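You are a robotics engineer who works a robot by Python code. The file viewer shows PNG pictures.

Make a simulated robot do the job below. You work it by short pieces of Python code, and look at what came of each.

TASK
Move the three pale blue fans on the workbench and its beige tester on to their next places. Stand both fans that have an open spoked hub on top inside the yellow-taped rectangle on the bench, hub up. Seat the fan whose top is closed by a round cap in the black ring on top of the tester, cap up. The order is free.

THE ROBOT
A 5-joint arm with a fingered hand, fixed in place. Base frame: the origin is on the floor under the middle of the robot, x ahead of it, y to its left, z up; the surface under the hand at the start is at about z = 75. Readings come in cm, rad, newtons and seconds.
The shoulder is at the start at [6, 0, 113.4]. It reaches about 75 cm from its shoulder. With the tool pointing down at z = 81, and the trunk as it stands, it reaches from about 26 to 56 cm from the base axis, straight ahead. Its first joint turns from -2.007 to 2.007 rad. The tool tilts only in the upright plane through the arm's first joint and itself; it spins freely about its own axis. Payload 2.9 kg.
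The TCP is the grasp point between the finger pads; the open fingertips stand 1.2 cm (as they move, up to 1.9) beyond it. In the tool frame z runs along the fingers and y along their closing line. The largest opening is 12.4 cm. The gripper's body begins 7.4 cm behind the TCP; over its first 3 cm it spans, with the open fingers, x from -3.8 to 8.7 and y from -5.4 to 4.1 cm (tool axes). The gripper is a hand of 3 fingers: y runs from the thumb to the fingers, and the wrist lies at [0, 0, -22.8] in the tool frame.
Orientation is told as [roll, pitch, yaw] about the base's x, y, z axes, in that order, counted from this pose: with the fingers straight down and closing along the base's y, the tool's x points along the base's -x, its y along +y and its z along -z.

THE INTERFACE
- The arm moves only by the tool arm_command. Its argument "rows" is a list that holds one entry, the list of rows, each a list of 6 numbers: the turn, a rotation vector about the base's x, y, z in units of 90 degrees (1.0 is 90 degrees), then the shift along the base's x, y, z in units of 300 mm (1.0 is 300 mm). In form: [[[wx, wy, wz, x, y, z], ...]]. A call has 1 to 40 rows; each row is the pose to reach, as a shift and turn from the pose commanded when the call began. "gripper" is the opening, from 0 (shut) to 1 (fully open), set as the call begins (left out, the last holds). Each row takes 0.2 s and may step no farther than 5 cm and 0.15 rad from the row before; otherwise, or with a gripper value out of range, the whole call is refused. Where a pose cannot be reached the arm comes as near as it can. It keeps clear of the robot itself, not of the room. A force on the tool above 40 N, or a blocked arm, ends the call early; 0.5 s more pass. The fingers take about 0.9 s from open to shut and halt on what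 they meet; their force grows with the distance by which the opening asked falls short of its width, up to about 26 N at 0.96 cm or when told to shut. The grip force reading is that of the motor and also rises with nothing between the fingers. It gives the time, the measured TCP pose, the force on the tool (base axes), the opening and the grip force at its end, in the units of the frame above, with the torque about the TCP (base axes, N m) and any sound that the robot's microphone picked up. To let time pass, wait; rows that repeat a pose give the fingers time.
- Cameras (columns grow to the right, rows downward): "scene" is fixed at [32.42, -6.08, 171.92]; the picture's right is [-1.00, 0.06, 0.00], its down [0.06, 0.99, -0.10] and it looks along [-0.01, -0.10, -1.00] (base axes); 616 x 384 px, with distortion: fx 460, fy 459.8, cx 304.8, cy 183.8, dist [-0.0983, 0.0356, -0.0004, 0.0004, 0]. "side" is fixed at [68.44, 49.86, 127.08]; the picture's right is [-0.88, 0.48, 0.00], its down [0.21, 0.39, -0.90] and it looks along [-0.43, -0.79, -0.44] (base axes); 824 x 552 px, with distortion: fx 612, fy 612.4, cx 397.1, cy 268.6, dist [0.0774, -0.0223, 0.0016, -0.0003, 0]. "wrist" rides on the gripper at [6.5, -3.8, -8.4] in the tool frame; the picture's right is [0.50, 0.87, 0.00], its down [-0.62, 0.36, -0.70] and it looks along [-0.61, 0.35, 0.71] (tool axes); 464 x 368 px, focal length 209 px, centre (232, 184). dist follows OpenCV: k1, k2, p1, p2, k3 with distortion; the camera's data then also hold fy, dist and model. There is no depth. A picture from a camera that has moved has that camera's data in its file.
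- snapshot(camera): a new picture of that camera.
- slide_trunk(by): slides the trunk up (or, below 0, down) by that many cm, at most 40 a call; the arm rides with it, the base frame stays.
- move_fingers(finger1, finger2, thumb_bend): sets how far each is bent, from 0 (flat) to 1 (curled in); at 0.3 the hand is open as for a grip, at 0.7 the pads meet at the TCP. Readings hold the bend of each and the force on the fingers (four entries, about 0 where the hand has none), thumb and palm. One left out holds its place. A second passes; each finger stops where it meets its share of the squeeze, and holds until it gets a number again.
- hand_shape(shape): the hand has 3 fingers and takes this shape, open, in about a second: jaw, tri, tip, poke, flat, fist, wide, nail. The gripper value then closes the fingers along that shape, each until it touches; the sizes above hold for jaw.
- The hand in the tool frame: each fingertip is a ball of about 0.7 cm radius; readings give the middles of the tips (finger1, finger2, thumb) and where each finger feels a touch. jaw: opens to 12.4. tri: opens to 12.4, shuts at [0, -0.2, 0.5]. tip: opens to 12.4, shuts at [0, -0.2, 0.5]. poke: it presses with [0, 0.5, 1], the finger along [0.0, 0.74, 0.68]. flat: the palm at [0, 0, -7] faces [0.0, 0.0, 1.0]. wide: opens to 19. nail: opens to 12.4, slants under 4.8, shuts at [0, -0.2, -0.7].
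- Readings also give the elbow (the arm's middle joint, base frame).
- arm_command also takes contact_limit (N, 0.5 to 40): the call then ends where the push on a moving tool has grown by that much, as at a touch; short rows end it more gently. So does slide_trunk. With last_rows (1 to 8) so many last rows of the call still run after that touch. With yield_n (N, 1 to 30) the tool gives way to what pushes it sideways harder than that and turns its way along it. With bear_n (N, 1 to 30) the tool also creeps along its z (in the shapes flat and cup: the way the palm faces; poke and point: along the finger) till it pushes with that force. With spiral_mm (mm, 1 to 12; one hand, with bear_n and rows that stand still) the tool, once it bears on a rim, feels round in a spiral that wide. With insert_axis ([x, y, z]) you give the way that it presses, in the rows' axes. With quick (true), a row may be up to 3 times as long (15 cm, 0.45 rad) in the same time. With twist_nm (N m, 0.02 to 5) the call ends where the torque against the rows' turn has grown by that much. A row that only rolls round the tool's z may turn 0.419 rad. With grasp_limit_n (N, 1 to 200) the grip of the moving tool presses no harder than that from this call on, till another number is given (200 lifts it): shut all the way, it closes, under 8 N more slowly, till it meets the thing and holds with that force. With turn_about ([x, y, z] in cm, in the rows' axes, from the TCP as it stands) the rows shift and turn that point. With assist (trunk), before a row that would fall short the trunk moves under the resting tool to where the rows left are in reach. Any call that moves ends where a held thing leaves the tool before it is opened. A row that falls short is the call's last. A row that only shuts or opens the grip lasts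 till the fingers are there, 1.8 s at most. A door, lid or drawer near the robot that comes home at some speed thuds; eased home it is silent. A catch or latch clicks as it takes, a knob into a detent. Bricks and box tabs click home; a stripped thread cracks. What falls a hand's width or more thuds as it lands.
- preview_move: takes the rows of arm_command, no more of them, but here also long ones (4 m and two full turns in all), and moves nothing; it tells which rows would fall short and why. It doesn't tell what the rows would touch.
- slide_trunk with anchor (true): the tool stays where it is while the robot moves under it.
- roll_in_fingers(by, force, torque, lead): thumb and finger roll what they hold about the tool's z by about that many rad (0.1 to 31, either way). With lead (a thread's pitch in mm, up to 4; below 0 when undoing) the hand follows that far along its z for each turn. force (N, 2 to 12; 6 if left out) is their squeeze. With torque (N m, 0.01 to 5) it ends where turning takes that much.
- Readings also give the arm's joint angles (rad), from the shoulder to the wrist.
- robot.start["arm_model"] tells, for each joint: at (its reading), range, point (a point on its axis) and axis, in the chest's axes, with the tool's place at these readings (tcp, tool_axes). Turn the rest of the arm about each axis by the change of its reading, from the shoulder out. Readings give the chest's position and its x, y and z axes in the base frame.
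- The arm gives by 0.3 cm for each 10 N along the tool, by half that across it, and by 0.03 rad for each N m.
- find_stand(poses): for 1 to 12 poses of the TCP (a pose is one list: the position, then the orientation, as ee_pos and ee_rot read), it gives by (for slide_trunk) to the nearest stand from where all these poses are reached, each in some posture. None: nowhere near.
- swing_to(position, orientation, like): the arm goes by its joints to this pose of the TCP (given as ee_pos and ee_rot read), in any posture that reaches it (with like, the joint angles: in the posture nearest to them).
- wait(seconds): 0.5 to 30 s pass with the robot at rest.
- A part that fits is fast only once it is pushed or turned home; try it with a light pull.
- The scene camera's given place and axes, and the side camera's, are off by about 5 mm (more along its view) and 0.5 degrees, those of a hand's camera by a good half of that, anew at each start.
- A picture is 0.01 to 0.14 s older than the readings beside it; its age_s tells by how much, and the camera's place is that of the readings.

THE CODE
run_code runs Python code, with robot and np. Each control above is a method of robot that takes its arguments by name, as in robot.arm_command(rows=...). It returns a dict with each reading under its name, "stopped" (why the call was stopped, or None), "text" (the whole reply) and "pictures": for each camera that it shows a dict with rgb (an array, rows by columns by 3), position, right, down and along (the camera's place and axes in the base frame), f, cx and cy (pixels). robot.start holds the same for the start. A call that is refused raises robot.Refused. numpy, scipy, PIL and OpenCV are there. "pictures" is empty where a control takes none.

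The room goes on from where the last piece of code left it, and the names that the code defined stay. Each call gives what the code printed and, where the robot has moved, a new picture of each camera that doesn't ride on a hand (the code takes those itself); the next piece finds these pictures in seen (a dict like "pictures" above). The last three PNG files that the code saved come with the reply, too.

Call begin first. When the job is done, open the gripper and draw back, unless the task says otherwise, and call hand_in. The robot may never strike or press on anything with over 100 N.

Request:
begin()

```text
The code runs in /workdir/runs/start0.
time: 0.0
ee_pos: [21.9, -28.36, 112.5]
ee_rot: [0.0, 0.0, -0.001]
ft_force: [-0.4, 0.0, -0.6]
wrist_torque: [0.0, 0.0, 0.01]
grip_width: 12.39
grip_force: 0.0
shape: jaw
bend: [0.3, 0.3, 0.3]
finger forces: [0.0, 0.0, 0.0, 0.0, 0.0, 0.0]
fingertips: [[6.01, 3.41, 0.5], [-5.95, 3.33, 0.51], [-0.03, -6.9, 0.52]]
joint angles: [1.061, 0.248, 0.0, 1.721, 0.0, 1.173, -2.632]
elbow: [10.99, -9.01, 140.93]
trunk travel left (down, up): [-67.5, 31.5]
chest position: [-0.02, -0.05, 113.39]
chest axes: [[1.0, 0.0002, 0.0003], [-0.0002, 1.0, -0.0001], [-0.0003, 0.0001, 1.0]]
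at 0 s; pictures: scene, side
```

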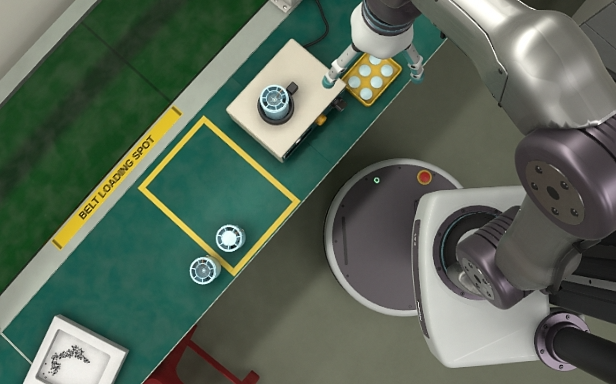

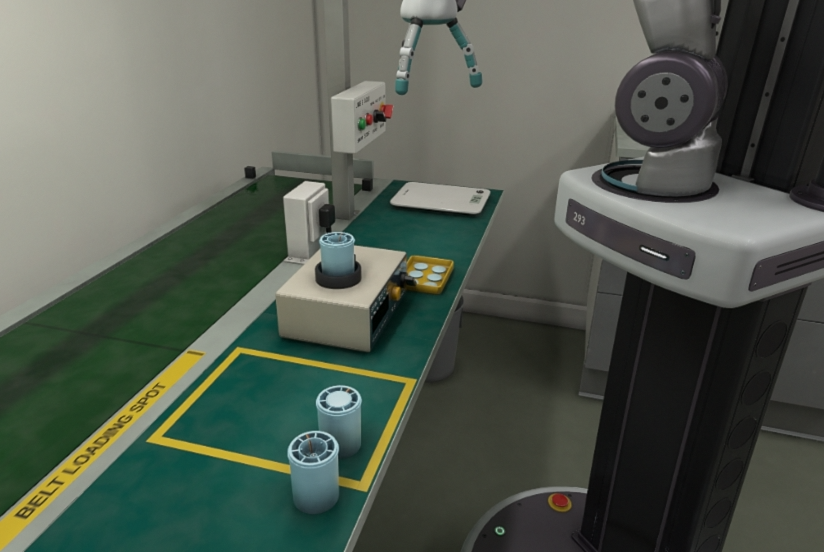

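```python
import cv2, json
from PIL import Image
print(robot.start.keys())
for k,v in robot.start.items():
    if k not in ('pictures',): print(k, v)
P=robot.start['pictures']
for c in P:
    print(c,{k:v for k,v in P[c].items() if k!='rgb'})
def crop(pic,box,s,name):
    im=Image.fromarray(pic['rgb'] if isinstance(pic,dict) else pic).crop(box)
    im=im.resize((im.width*s,im.height*s),Image.BICUBIC); im.save(name)
crop(P['scene'],(130,30,430,310),4,'a.png')
crop(P['side'],(230,190,470,530),4,'b.png')
w=robot.snapshot(camera='wrist')
print(w.keys())
print(w['text'])
Image.fromarray(w['pictures']['wrist']['rgb']).resize((928,736),Image.BICUBIC).save('c.png')
```

```text
dict_keys(['stopped', 'text', 'time', 'ee_pos', 'ee_rot', 'ft_force', 'wrist_torque', 'grip_width', 'grip_force', 'shape', 'bend', 'finger forces', 'fingertips', 'joint angles', 'elbow', 'trunk travel left (down, up)', 'chest position', 'chest axes', 'pictures', 'arm_model'])
stopped None
text time: 0.0
ee_pos: [21.9, -28.36, 112.5]
ee_rot: [0.0, 0.0, -0.001]
ft_force: [-0.4, 0.0, -0.6]
wrist_torque: [0.0, 0.0, 0.01]
grip_width: 12.39
grip_force: 0.0
shape: jaw
bend: [0.3, 0.3, 0.3]
finger forces: [0.0, 0.0, 0.0, 0.0, 0.0, 0.0]
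fingertips: [[6.01, 3.41, 0.5], [-5.95, 3.33, 0.51], [-0.03, -6.9, 0.52]]
joint angles: [1.061, 0.248, 0.0, 1.721, 0.0, 1.173, -2.632]
elbow: [10.99, -9.01, 140.93]
trunk travel left (down, up): [-67.5, 31.5]
chest position: [-0.02, -0.05, 113.39]
chest axes: [[1.0, 0.0002, 0.0003], [-0.0002, 1.0, -0.0001], [-0.0003, 0.0001, 1.0]]
time 0.0
ee_pos [21.9, -28.36, 112.5]
ee_rot [0.0, 0.0, -0.001]
ft_force [-0.4, 0.0, -0.6]
wrist_torque [0.0, 0.0, 0.01]
grip_width 12.39
grip_force 0.0
shape jaw
bend [0.3, 0.3, 0.3]
finger forces [0.0, 0.0, 0.0, 0.0, 0.0, 0.0]
fingertips [[6.01, 3.41, 0.5], [-5.95, 3.33, 0.51], [-0.03, -6.9, 0.52]]
joint angles [1.061, 0.248, 0.0, 1.721, 0.0, 1.173, -2.632]
elbow [10.99, -9.01, 140.93]
trunk travel left (down, up) [-67.5, 31.5]
chest position [-0.02, -0.05, 113.39]
chest axes [[1.0, 0.0002, 0.0003], [-0.0002, 1.0, -0.0001], [-0.0003, 0.0001, 1.0]]
arm_model {'at': [1.06064, 0.24766, 0.0, 1.72037, 0.0, 1.17356, -2.63161], 'range': [[-1.95477, 1.95477], [-0.31416, 2.70526], [0.0, 0.0], [0.03491, 2.56563], [0.0, 0.0], [-2.00713, 2.00713], [-3.00197, 3.00197]], 'point': [[6.03, -0.01, -9.99], [6.03, -0.01, 0.01], [7.09, -1.9, 8.55], [11.12, -9.09, 27.68], [15.0, -16.03, 27.92], [21.92, -28.4, 21.96], [21.92, -28.4, 14.96]], 'axis': [[-0.0003, 0.0001, -1.0], [0.8727, 0.4883, -0.0002], [0.0, 0.0, 0.0], [0.8727, 0.4883, -0.0002], [0.0, 0.0, 0.0], [0.8727, 0.4883, -0.0002], [-0.0003, 0.0002, -1.0]], 'slides': [False, False, False, False, False, False, False], 'tcp': [21.92, -28.4, -0.86], 'tool_axes': [[-1.0, -0.0001, 0.0003], [-0.0001, 1.0, 0.0002], [-0.0003, 0.0002, -1.0]]}
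scene {'position': array([ 32.42,  -6.08, 171.92]), 'right': array([-0.998 ,  0.0636,  0.    ]), 'down': array([ 0.0633,  0.9934, -0.0958]), 'along': array([-0.0061, -0.0956, -0.9954]), 'f': 460.0, 'cx': 304.8, 'cy': 183.8, 'fy': 459.8, 'dist': array([-0.0983,  0.0356, -0.0004,  0.0004,  0.    ]), 'model': 'radial', 'age_s': 0.033}
wrist {'position': array([ 15.37, -32.07, 121.03]), 'right': array([-5.007e-01,  8.657e-01, -1.000e-04]), 'down': array([0.6162, 0.3565, 0.7024]), 'along': array([ 0.608 ,  0.3516, -0.7118]), 'f': 209.3, 'cx': 232.0, 'cy': 184.0, 'age_s': 0.039}
side {'position': array([ 68.44,  49.86, 127.08]), 'right': array([-0.8782,  0.4782,  0.    ]), 'down': array([ 0.2108,  0.3871, -0.8976]), 'along': array([-0.4293, -0.7883, -0.4407]), 'f': 612.0, 'cx': 397.1, 'cy': 268.6, 'fy': 612.4, 'dist': array([ 0.0774, -0.0223,  0.0016, -0.0003,  0.    ]), 'model': 'radial', 'age_s': 0.047}
dict_keys(['stopped', 'text', 'taken', 'pictures'])
taken
at 0 s; pictures: a.png, b.png, c.png
```

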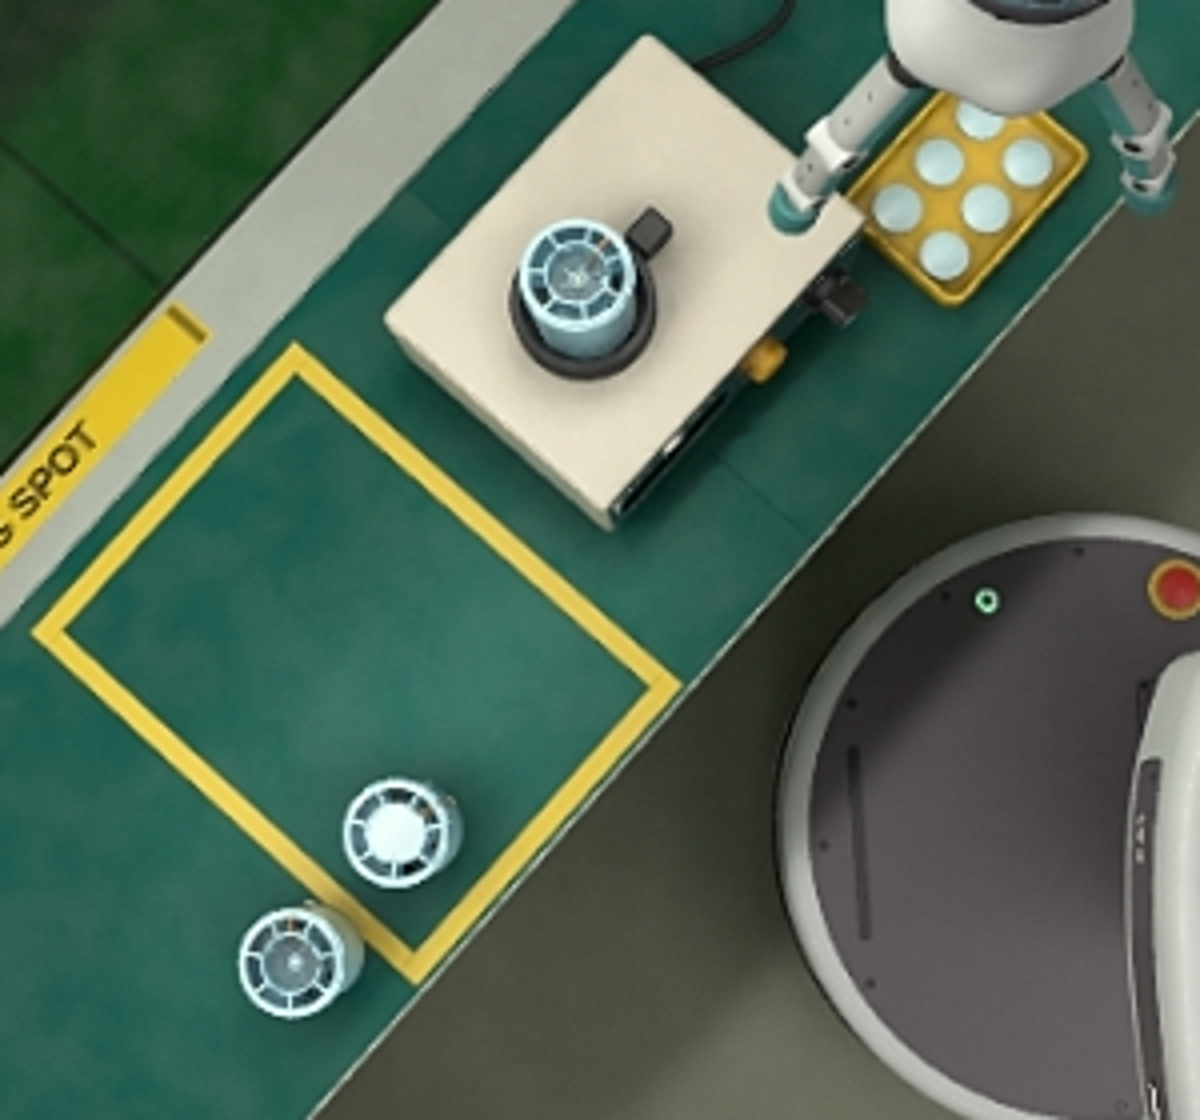

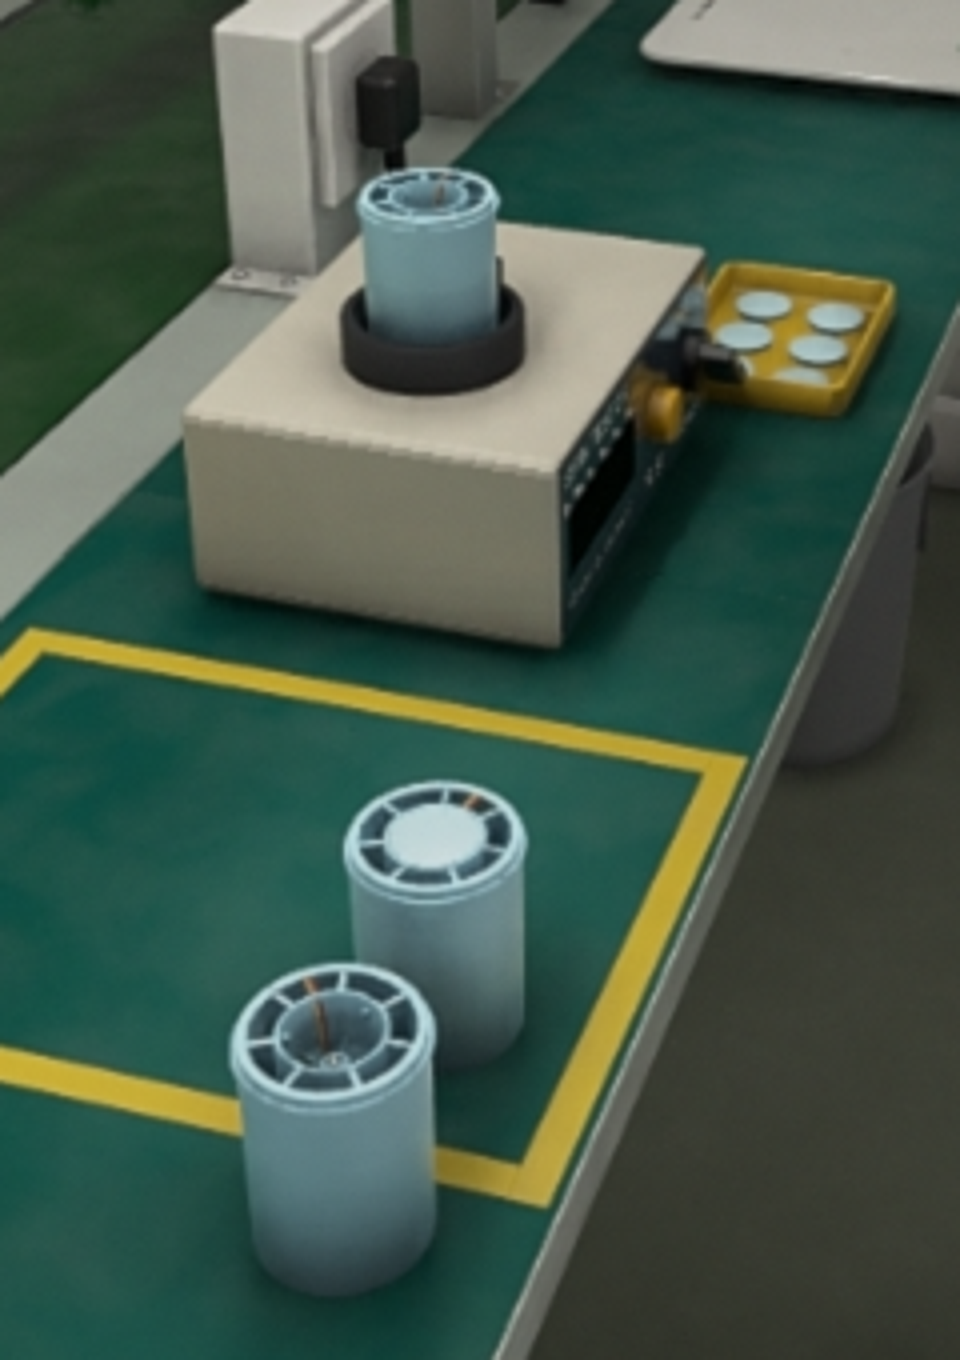

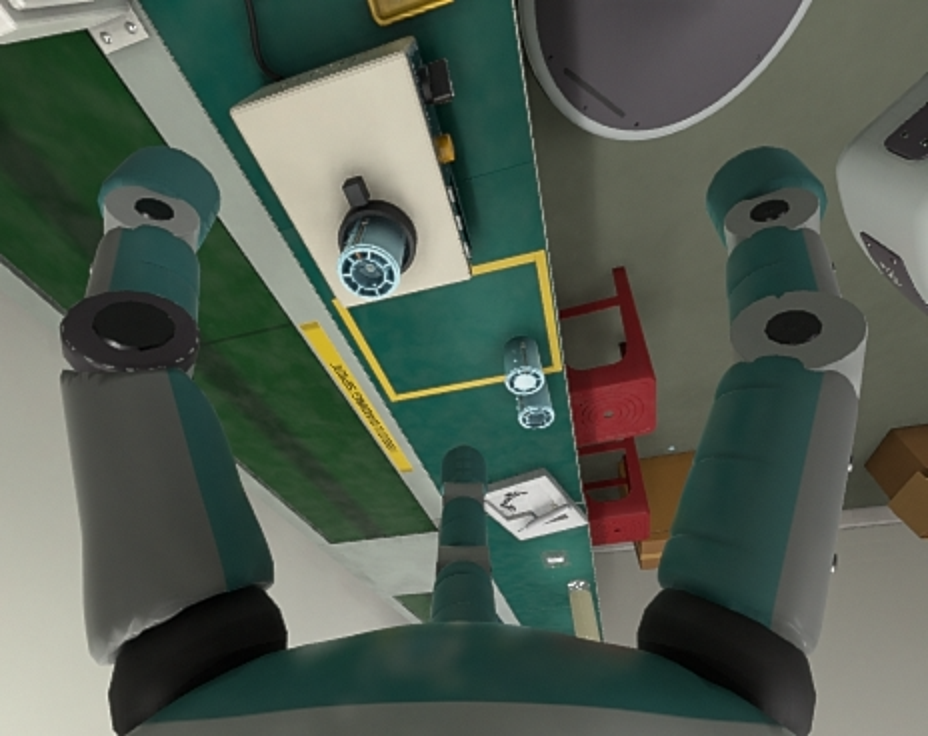

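```python
def ray(pic,u,v):
    K=np.array([[pic['f'],0,pic['cx']],[0,pic.get('fy',pic['f']),pic['cy']],[0,0,1]])
    d=np.array(pic.get('dist',np.zeros(5)),float)
    x,y=cv2.undistortPoints(np.array([[[u,v]]],float),K,d)[0,0]
    r=x*np.array(pic['right'])+y*np.array(pic['down'])+np.array(pic['along'])
    return np.array(pic['position'],float), r/np.linalg.norm(r)
def proj(pic,p):
    p=np.atleast_2d(np.array(p,float))-pic['position']
    q=np.stack([p@pic['right'],p@pic['down'],p@pic['along']],1)
    K=np.array([[pic['f'],0,pic['cx']],[0,pic.get('fy',pic['f']),pic['cy']],[0,0,1]])
    d=np.array(pic.get('dist',np.zeros(5)),float)
    return cv2.projectPoints(q,np.zeros(3),np.zeros(3),K,d)[0][:,0]
def tri(*rs):
    A=np.zeros((3,3));b=np.zeros(3)
    for o,d in rs:
        M=np.eye(3)-np.outer(d,d);A+=M;b+=M@o
    p=np.linalg.solve(A,b)
    return p,[round(float(np.linalg.norm(np.cross(p-o,d))),2) for o,d in rs]
def onz(pic,u,v,z):
    o,d=ray(pic,u,v);return o+d*(z-o[2])/d[2]
np.set_printoptions(precision=2,suppress=True)
sc=lambda x,y:(130+x/4-.5,30+y/4-.5)
sd=lambda x,y:(230+x/4-.5,190+y/4-.5)
pts={'A':((577,275),(429,195)),'B':((397,833),(436,835)),'C':((293,962),(333,1030)),
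'tape1':((294,341),(28,628)),'tape2':((683,685),(748,758)),'tape3':((418,985),(547,1208)),
'test1':((385,318),(184,412)),'test2':((610,515),(559,470)),'test3':((865,220),(704,249))}
for k,(a,b) in pts.items():
    print(k,tri(ray(P['scene'],*sc(*a)),ray(P['side'],*sd(*b))))
print(onz(P['scene'],*sc(31,632),75))
for u in [(343,833),(451,833),(239,962),(347,962)]: print(onz(P['scene'],*sc(*u),83))
```

```text
A (array([ 36.12, -29.63,  90.42]), [0.5, 0.5])
B (array([47.01, -4.88, 81.5 ]), [0.46, 0.46])
C (array([52.53,  1.08, 81.31]), [0.42, 0.42])
tape1 (array([ 52.45, -31.57,  75.08]), [0.41, 0.41])
tape2 (array([ 32.52, -11.56,  74.82]), [0.58, 0.58])
tape3 (array([47.49,  3.23, 74.47]), [0.47, 0.47])
test1 (array([ 46.09, -30.17,  83.44]), [0.45, 0.45])
test2 (array([ 35.62, -19.65,  83.29]), [0.42, 0.42])
test3 (array([ 22.05, -33.49,  83.51]), [0.56, 0.56])
[ 67.72 -16.87  75.  ]
[49.79 -5.27 83.  ]
[44.57 -4.96 83.  ]
[55.15  0.62 83.  ]
[49.92  0.91 83.  ]
at 0 s; pictures: none, as the robot has not moved
```

```python
from scipy.spatial.transform import Rotation as Rot
print('post',onz(P['side'],345,215,75),'socket',onz(P['side'],300,262,75))
S={'r':robot.start}
cmd={'p':np.array(robot.start['ee_pos'],float),'yaw':0.0}
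def show(r):
    print({k:r.get(k) for k in ['stopped','time','ee_pos','ee_rot','ft_force','wrist_torque','grip_width','grip_force','finger forces']})
def mkrows(p,yaw,step=3.0,astep=0.12,hold=0):
    dp=np.array(p,float)-cmd['p'];dy=yaw-cmd['yaw']
    n=int(max(1,np.ceil(np.linalg.norm(dp)/step),np.ceil(abs(dy)/astep)))
    rows=[[0,0,dy*i/n/(np.pi/2)]+list(dp*i/n/30) for i in range(1,n+1)]
    rows+= [rows[-1]]*hold
    return [[[float(x) for x in r] for r in rows]]
def go(p,yaw=None,step=3.0,astep=0.12,hold=0,verbose=True,**kw):
    if yaw is None: yaw=cmd['yaw']
    r=robot.arm_command(rows=mkrows(p,yaw,step,astep,hold),**kw)
    S['r']=r
    if r['stopped'] is None and np.linalg.norm(np.array(r['ee_pos'])-p)<0.6:
        cmd['p']=np.array(p,float);cmd['yaw']=yaw
    else:
        print('NOT REACHED',r['text'])
        cmd['p']=np.array(r['ee_pos'],float)
        y=r['ee_rot'][2]; cmd['yaw']=y+2*np.pi*np.round((yaw-y)/(2*np.pi))
    if verbose: show(r)
    return r
W={}
def wsnap(name,s=2):
    w=robot.snapshot(camera='wrist')['pictures']['wrist'];W[name]=w
    Image.fromarray(w['rgb']).resize((464*s,368*s),Image.BICUBIC).save(name+'.png');return w
print(robot.preview_move(rows=mkrows([36,-29.5,103],0))['text'])
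r=go([36,-29.5,112.5],0)
r=go([36,-29.5,101],0)
print(r['text'])
wsnap('w1',3)
```

```text
post [ 14.8  -74.21  75.  ] socket [ 33.09 -55.05  75.  ]
every row is in reach
fingertips at the last pose, as now bent (base frame): [[30.1, -26.1, 102.5], [41.9, -26.1, 102.5], [36.0, -36.4, 102.5]]
{'stopped': None, 'time': 1.7, 'ee_pos': [36.02, -29.63, 112.52], 'ee_rot': [0.0, 0.0, -0.001], 'ft_force': [0.4, -0.7, 0.0], 'wrist_torque': [0.0, -0.01, 0.02], 'grip_width': 12.39, 'grip_force': 0.1, 'finger forces': [0.0, 0.0, 0.1, 0.1, 0.0, 0.0]}
{'stopped': None, 'time': 3.0, 'ee_pos': [35.84, -29.64, 100.87], 'ee_rot': [0.0, 0.002, -0.001], 'ft_force': [0.6, -0.7, -0.3], 'wrist_torque': [0.01, 0.01, 0.02], 'grip_width': 12.39, 'grip_force': 0.1, 'finger forces': [0.1, 0.0, 0.0, 0.1, 0.0, 0.0]}
time: 3.0
ee_pos: [35.84, -29.64, 100.87]
ee_rot: [0.0, 0.002, -0.001]
ft_force: [0.6, -0.7, -0.3]
wrist_torque: [0.01, 0.01, 0.02]
grip_width: 12.39
grip_force: 0.1
shape: jaw
bend: [0.3, 0.3, 0.3]
finger forces: [0.1, 0.0, 0.0, 0.1, 0.0, 0.0]
fingertips: [[6.01, 3.41, 0.5], [-5.95, 3.33, 0.51], [-0.03, -6.9, 0.52]]
joint angles: [0.782, 0.705, 0.0, 1.457, 0.0, 0.981, -2.353]
elbow: [21.17, -15.22, 133.79]
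joints allow a turn about the tool's z of: [5.236, -0.524]
trunk travel left (down, up): [-67.5, 31.5]
chest position: [0.03, 0.02, 113.27]
chest axes: [[1.0, 0.0, -0.0005], [0.0, 1.0, 0.0002], [0.0005, -0.0002, 1.0]]
at 3 s; pictures: scene, side, w1.png
```

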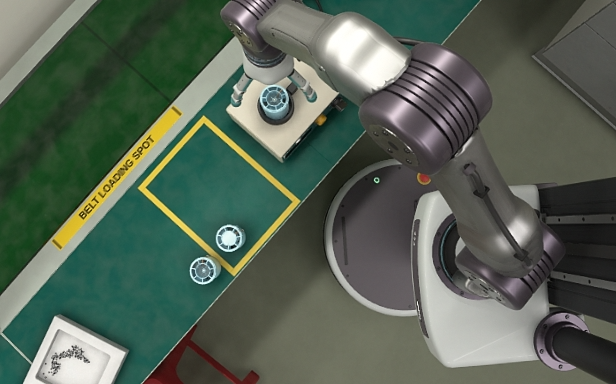

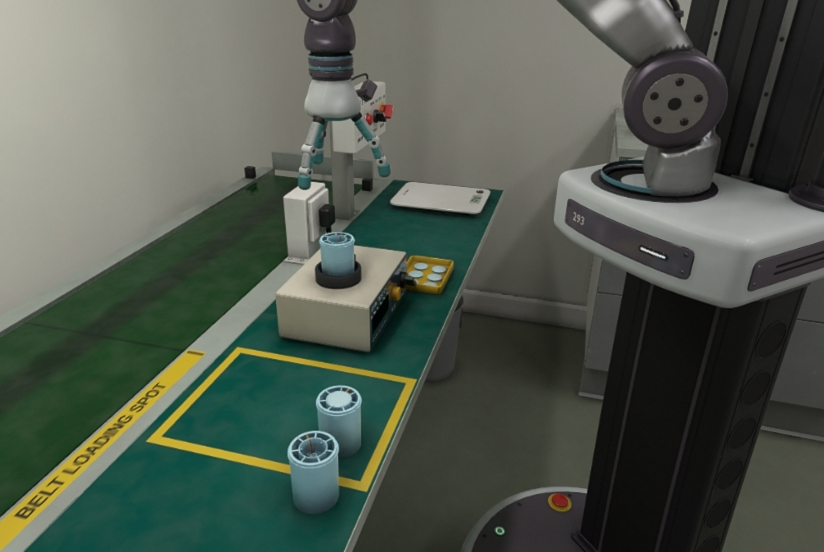

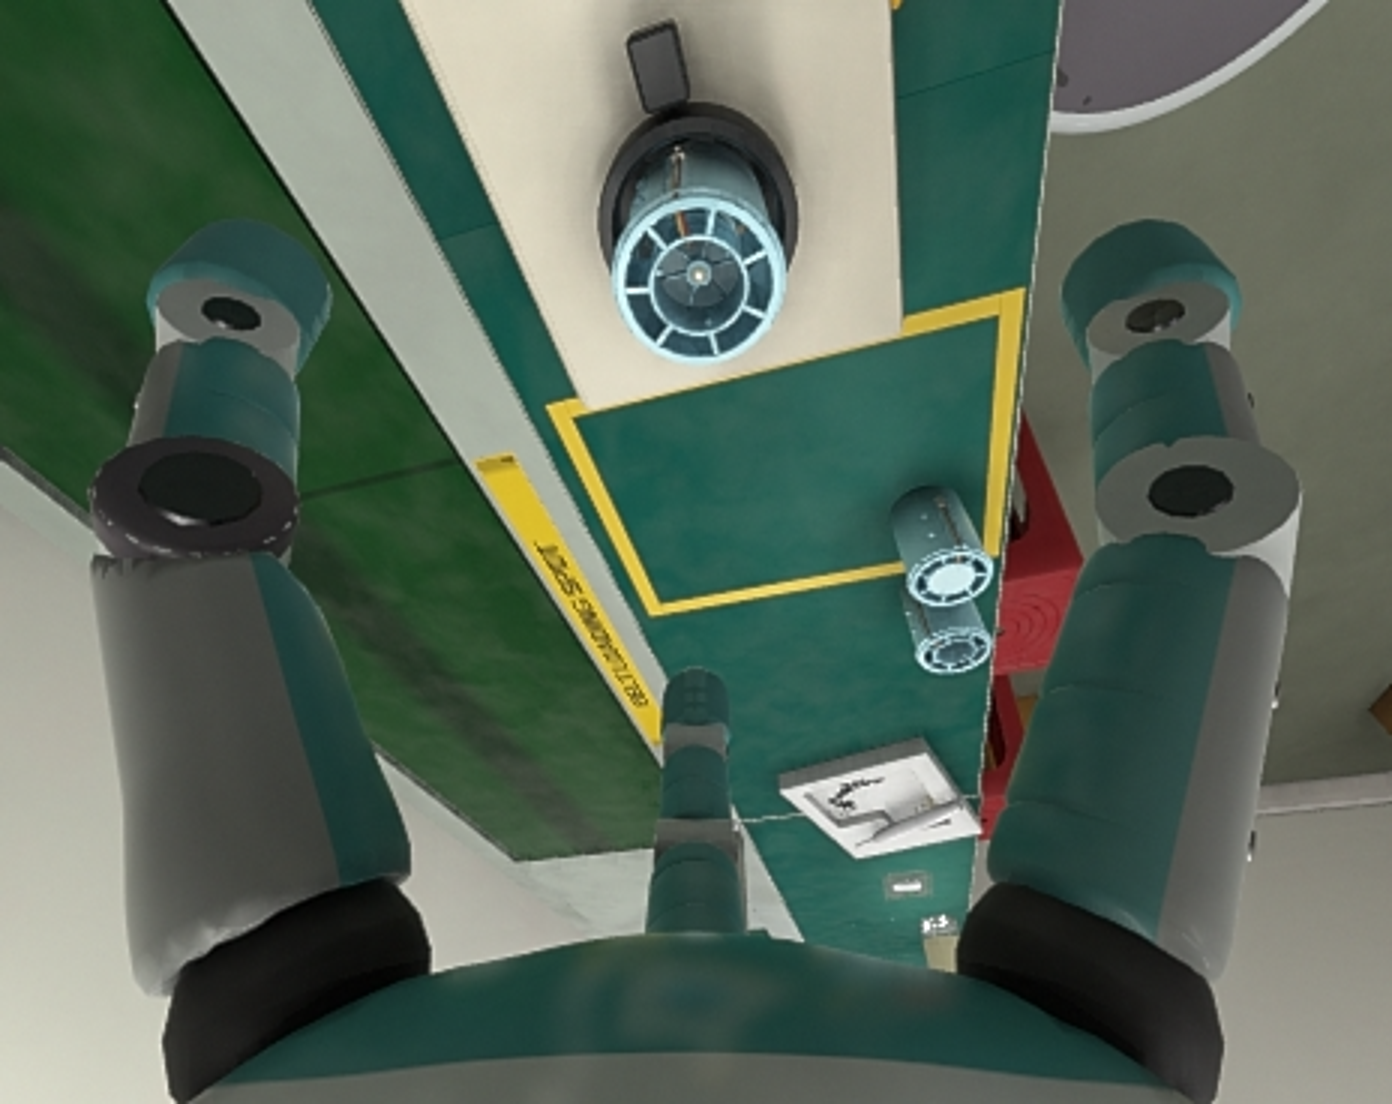

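```python
R={'w1':S['r']}
for nm,y in [('w2',-np.pi/2),('w3',-np.pi),('w4',-1.5*np.pi)]:
    R[nm]=go([36,-29.5,101],y,astep=0.14,hold=2); wsnap(nm,3)
```

```text
{'stopped': None, 'time': 5.9, 'ee_pos': [36.0, -29.45, 101.01], 'ee_rot': [-0.001, 0.001, -1.577], 'ft_force': [-0.2, 0.0, -0.6], 'wrist_torque': [-0.01, 0.02, -0.03], 'grip_width': 12.39, 'grip_force': 0.0, 'finger forces': [0.0, 0.0, 0.0, 0.0, 0.0, 0.1]}
{'stopped': None, 'time': 8.8, 'ee_pos': [36.02, -29.43, 101.01], 'ee_rot': [0.002, 0.0, -3.142], 'ft_force': [0.2, -0.1, -1.0], 'wrist_torque': [0.02, 0.02, 0.0], 'grip_width': 12.39, 'grip_force': 0.1, 'finger forces': [0.0, 0.0, 0.0, 0.1, 0.0, 0.0]}
{'stopped': None, 'time': 11.9, 'ee_pos': [36.03, -29.41, 101.02], 'ee_rot': [0.002, -0.003, 1.568], 'ft_force': [-0.5, -0.4, 0.8], 'wrist_torque': [0.02, 0.02, 0.01], 'grip_width': 12.39, 'grip_force': 0.0, 'finger forces': [0.1, 0.0, 0.0, 0.0, 0.0, 0.0]}
at 12 s; pictures: scene, side, w2.png, w3.png, w4.png
```

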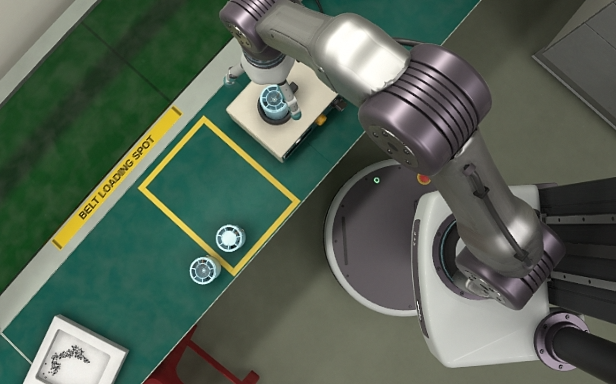

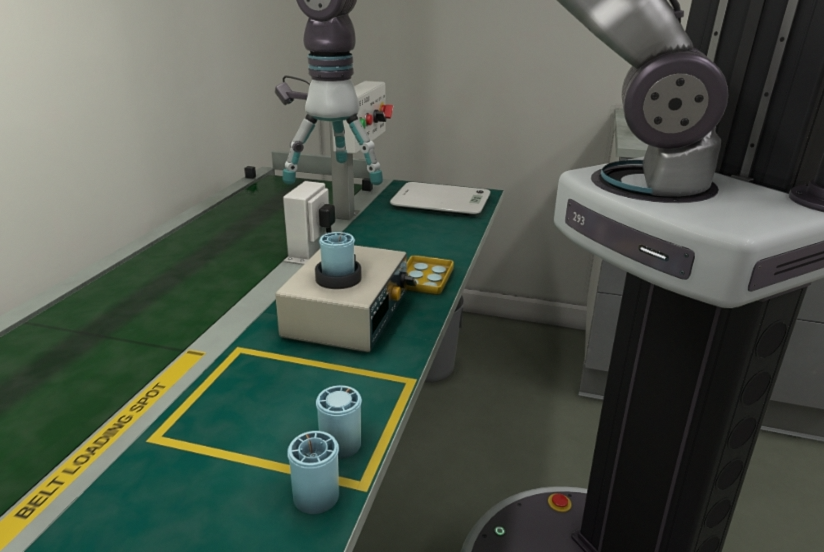

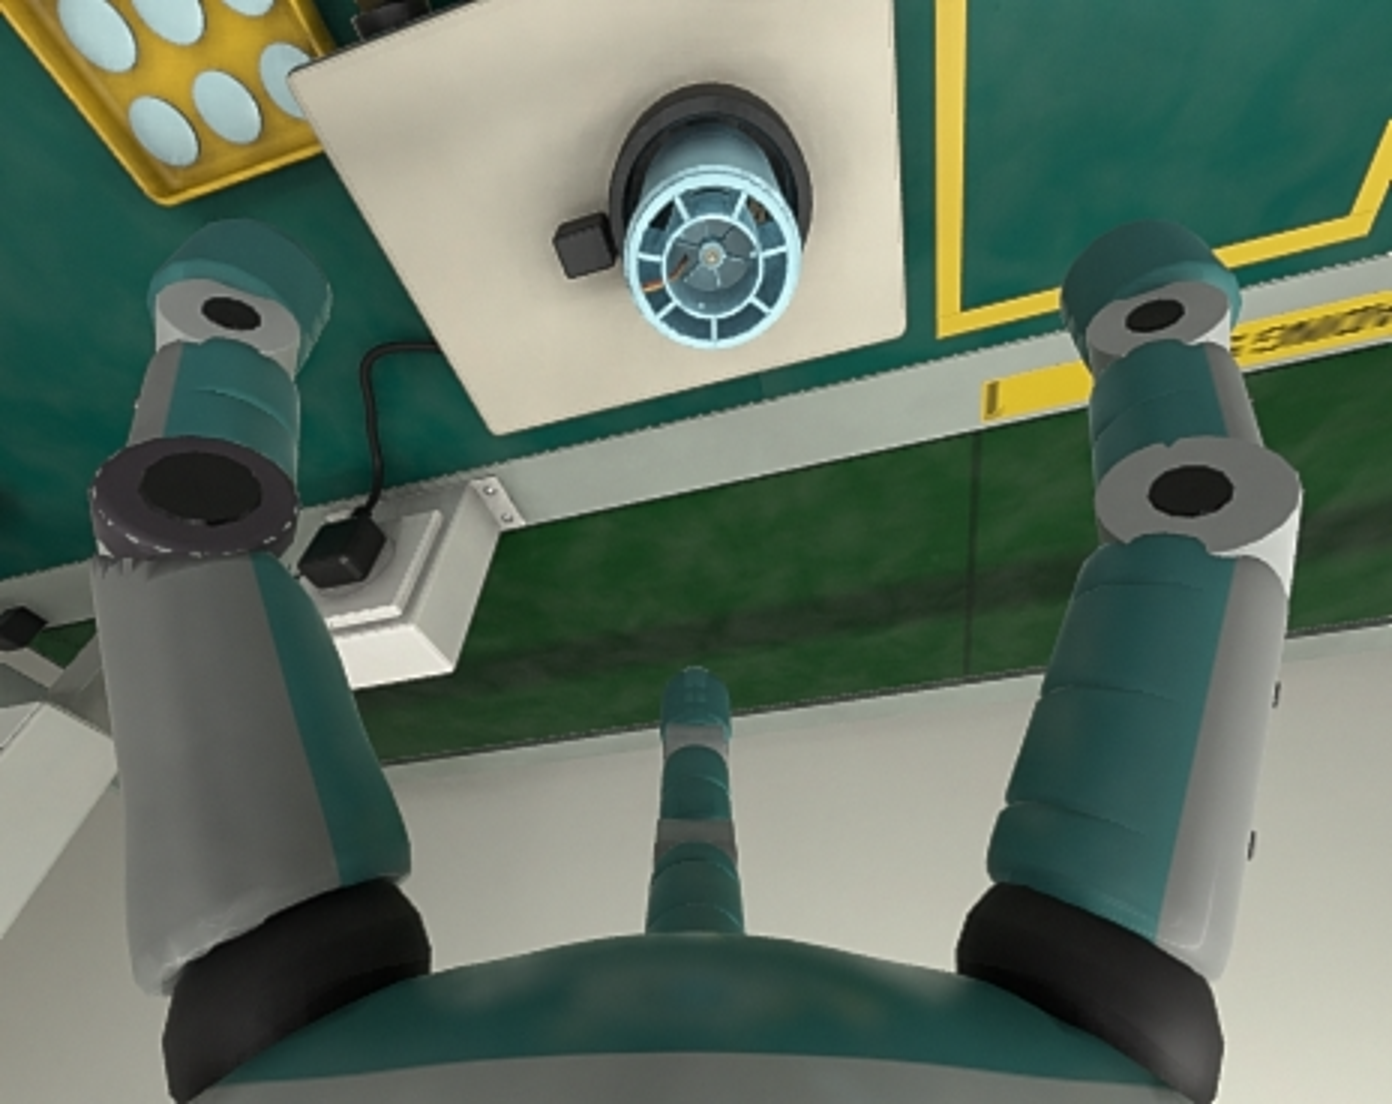

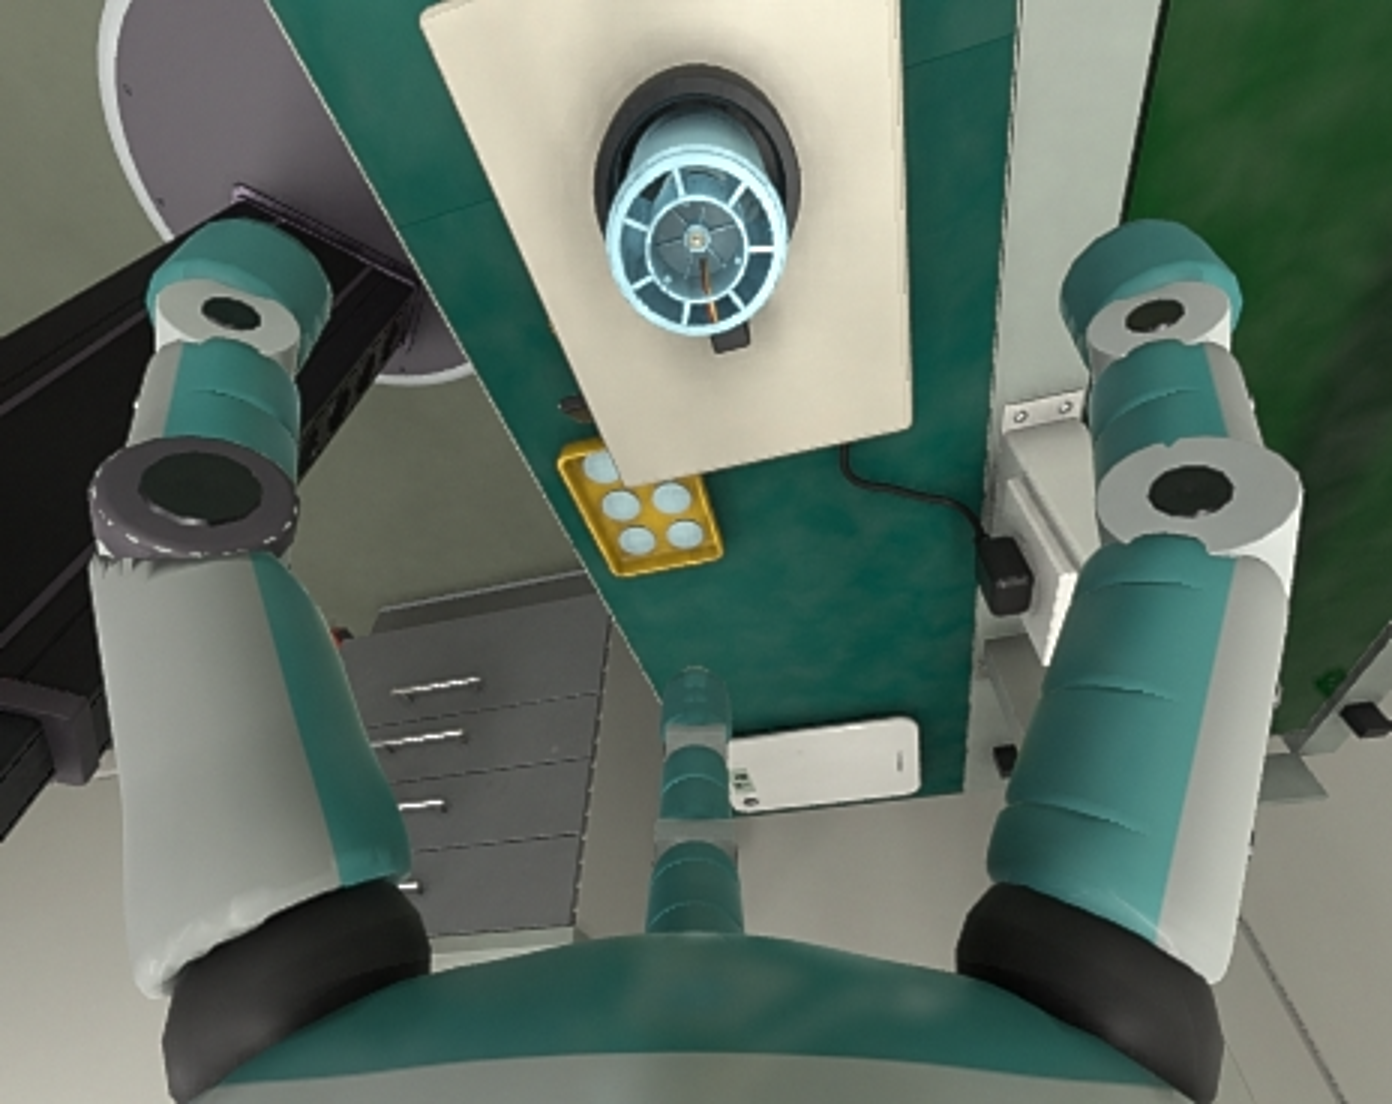

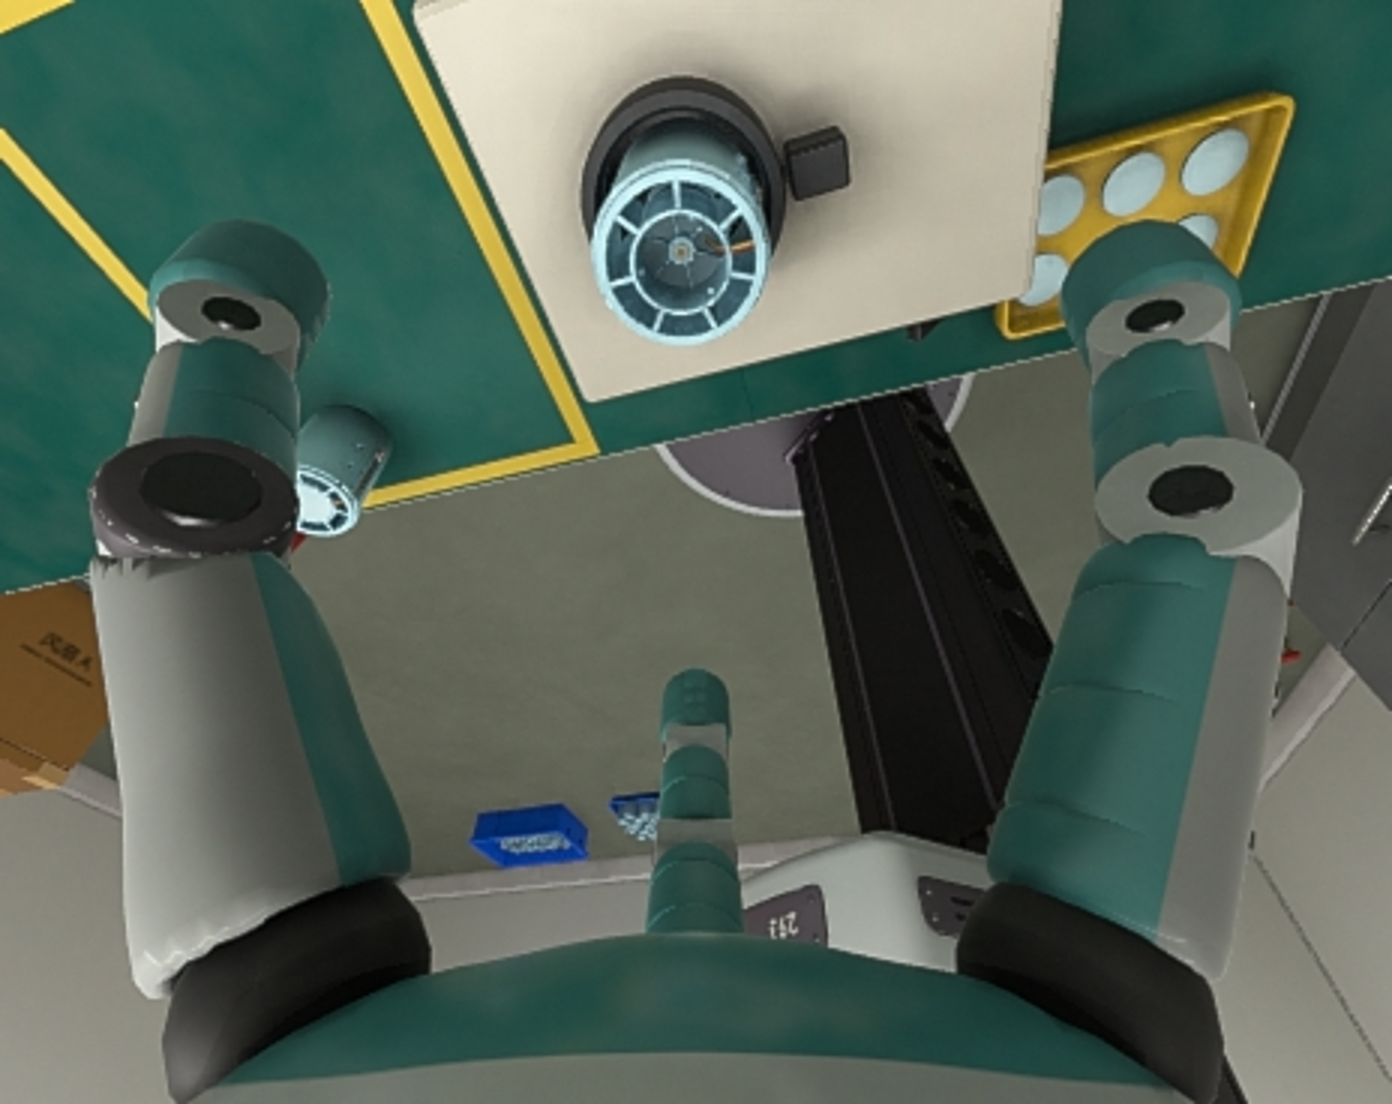

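```python
from scipy.optimize import least_squares
w3=lambda x,y:(x/3-.5,y/3-.5)
PICS={'scene':P['scene'],'side':P['side'],**W}
obs=[('shaft','w1',w3(699,274)),('shaft','w2',w3(711,257)),('shaft','w3',w3(697,240)),('shaft','w4',w3(682,251)),
('tape1','w1',w3(545,404)),('tape1','w2',w3(938,338)),('tape2','w1',w3(1025,288)),('tape2','w4',w3(598,455)),
('tape4','w1',w3(651,617)),('tape4','w2',w3(1369,234)),('tape4','scene',sc(31,632)),('tape4','side',(146,440.5)),
('test1','w1',w3(583,411)),('test1','w2',w3(907,337)),('test2','w1',w3(902,332)),('test2','w3',w3(419,11)),('test2','w4',w3(587,403)),
('test3','w2',w3(288,73)),('test3','w3',w3(624,488)),('test4','w2',w3(496,437)),('test4','w3',w3(913,428)),('test4','scene',sc(648,32)),
('B','w1',w3(951,577)),('C','w1',w3(953,650)),
('A','w1',w3(699,283)),('A','w2',w3(713,264)),('A','w3',w3(698,247)),('A','w4',w3(680,259))]
for k,(a,b) in pts.items():
    obs+=[(k,'scene',sc(*a)),(k,'side',sd(*b))]
def corr(pic,x):
    M=np.stack([pic['right'],pic['down'],pic['along']],1)
    M2=M@Rot.from_rotvec(x[3:]).as_matrix()
    q=dict(pic);q['position']=np.array(pic['position'])+M@x[:3];q['right'],q['down'],q['along']=M2.T
    return q
def bundle(obs):
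    names=sorted({o[0] for o in obs})
    p0=np.array([tri(*[ray(PICS[c],*uv) for n,c,uv in obs if n==k])[0] for k in names])
    idx=lambda c:{'scene':0,'side':1}.get(c,2)
    def f(x):
        C=x[:18].reshape(3,6);Q=x[18:].reshape(-1,3)
        r=[(proj(corr(PICS[c],C[idx(c)]),Q[names.index(n)])[0]-uv)/0.5 for n,c,uv in obs]
        sig=np.array([[.5,.5,.8,.009,.009,.009]]*2+[[.25,.25,.3,.005,.005,.005]])
        return np.concatenate(r+[(C/sig).ravel()])
    s=least_squares(f,np.concatenate([np.zeros(18),p0.ravel()]),loss='soft_l1')
    C=s.x[:18].reshape(3,6);Q=dict(zip(names,s.x[18:].reshape(-1,3)))
    print('rms px',np.sqrt(np.mean(s.fun[:-18]**2))*.5)
    print(C*[1,1,1,57.3,57.3,57.3])
    for k in Q: print(k,Q[k])
    return dict(zip(['scene','side','wrist'],C)),Q
CAL,Q=bundle(obs)
```

```text
rms px 0.3448791443760998
[[ 0.09 -0.06 -0.27 -0.52  0.03 -0.17]
 [-0.31  0.3  -0.09 -0.07 -0.22 -0.32]
 [ 0.07  0.37  0.53  0.09 -0.06 -0.03]]
A [ 36.46 -29.33  89.97]
B [47.33 -4.26 81.42]
C [52.86  1.77 81.33]
shaft [ 36.43 -29.35  89.27]
tape1 [ 52.84 -30.97  74.73]
tape2 [ 32.87 -10.91  74.83]
tape3 [47.8   3.93 74.59]
tape4 [ 67.76 -15.9   74.83]
test1 [ 46.62 -29.74  83.14]
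test2 [ 36.1  -19.22  83.04]
test3 [ 22.47 -33.04  83.34]
test4 [ 32.71 -43.33  83.69]
at 12 s; pictures: none, as the robot has not moved
```

```python
def cp(name_or_pic,kind=None):
    if isinstance(name_or_pic,str):
        kind=name_or_pic if name_or_pic in('scene','side') else 'wrist'
        pic=PICS[name_or_pic] if name_or_pic in PICS else W[name_or_pic]
    else: pic=name_or_pic
    return corr(pic,CAL[kind])
print('block',tri(ray(cp('w1'),*w3(661,78)),ray(cp('w2'),*w3(584,251)),ray(cp('w4'),*w3(821,170))))
def overlay(pic,circles,box,s,name):
    im=np.array(Image.fromarray(pic['rgb']).crop(box).resize(((box[2]-box[0])*s,(box[3]-box[1])*s),Image.BICUBIC))
    for (c,r,col) in circles:
        t=np.linspace(0,2*np.pi,48,endpoint=False)
        uv=proj(pic,np.array(c)+np.stack([r*np.cos(t),r*np.sin(t),0*t],1))
        for u,v in uv: cv2.circle(im,(int((u+.5-box[0])*s),int((v+.5-box[1])*s)),1,col,-1)
    if name: Image.fromarray(im).save(name)
    return im
cs=[([36.45,-29.34,90],2.5,(255,0,0)),([36.45,-29.34,85.2],3.7,(255,255,0)),([36.45,-29.34,83.3],3.7,(0,255,0))]
ims=[overlay(cp(n),cs,(175,0,295,130),5,None) for n in ['w1','w2','w3','w4']]
Image.fromarray(np.vstack([np.hstack(ims[:2]),np.hstack(ims[2:])])).save('a.png')
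overlay(cp('side'),cs,(300,220,380,300),10,'b.png')
r=go([36.45,-29.34,101],np.radians(-105),astep=0.14)
```

```text
block (array([ 33.12, -32.63,  85.45]), [0.1, 0.04, 0.12])
{'stopped': None, 'time': 16.6, 'ee_pos': [36.43, -29.31, 101.06], 'ee_rot': [-0.001, -0.001, -1.828], 'ft_force': [0.1, 0.5, 0.9], 'wrist_torque': [0.0, 0.02, 0.03], 'grip_width': 12.39, 'grip_force': 0.0, 'finger forces': [0.0, 0.0, 0.0, 0.1, 0.0, 0.0]}
at 17 s; pictures: scene, side, a.png, b.png
```

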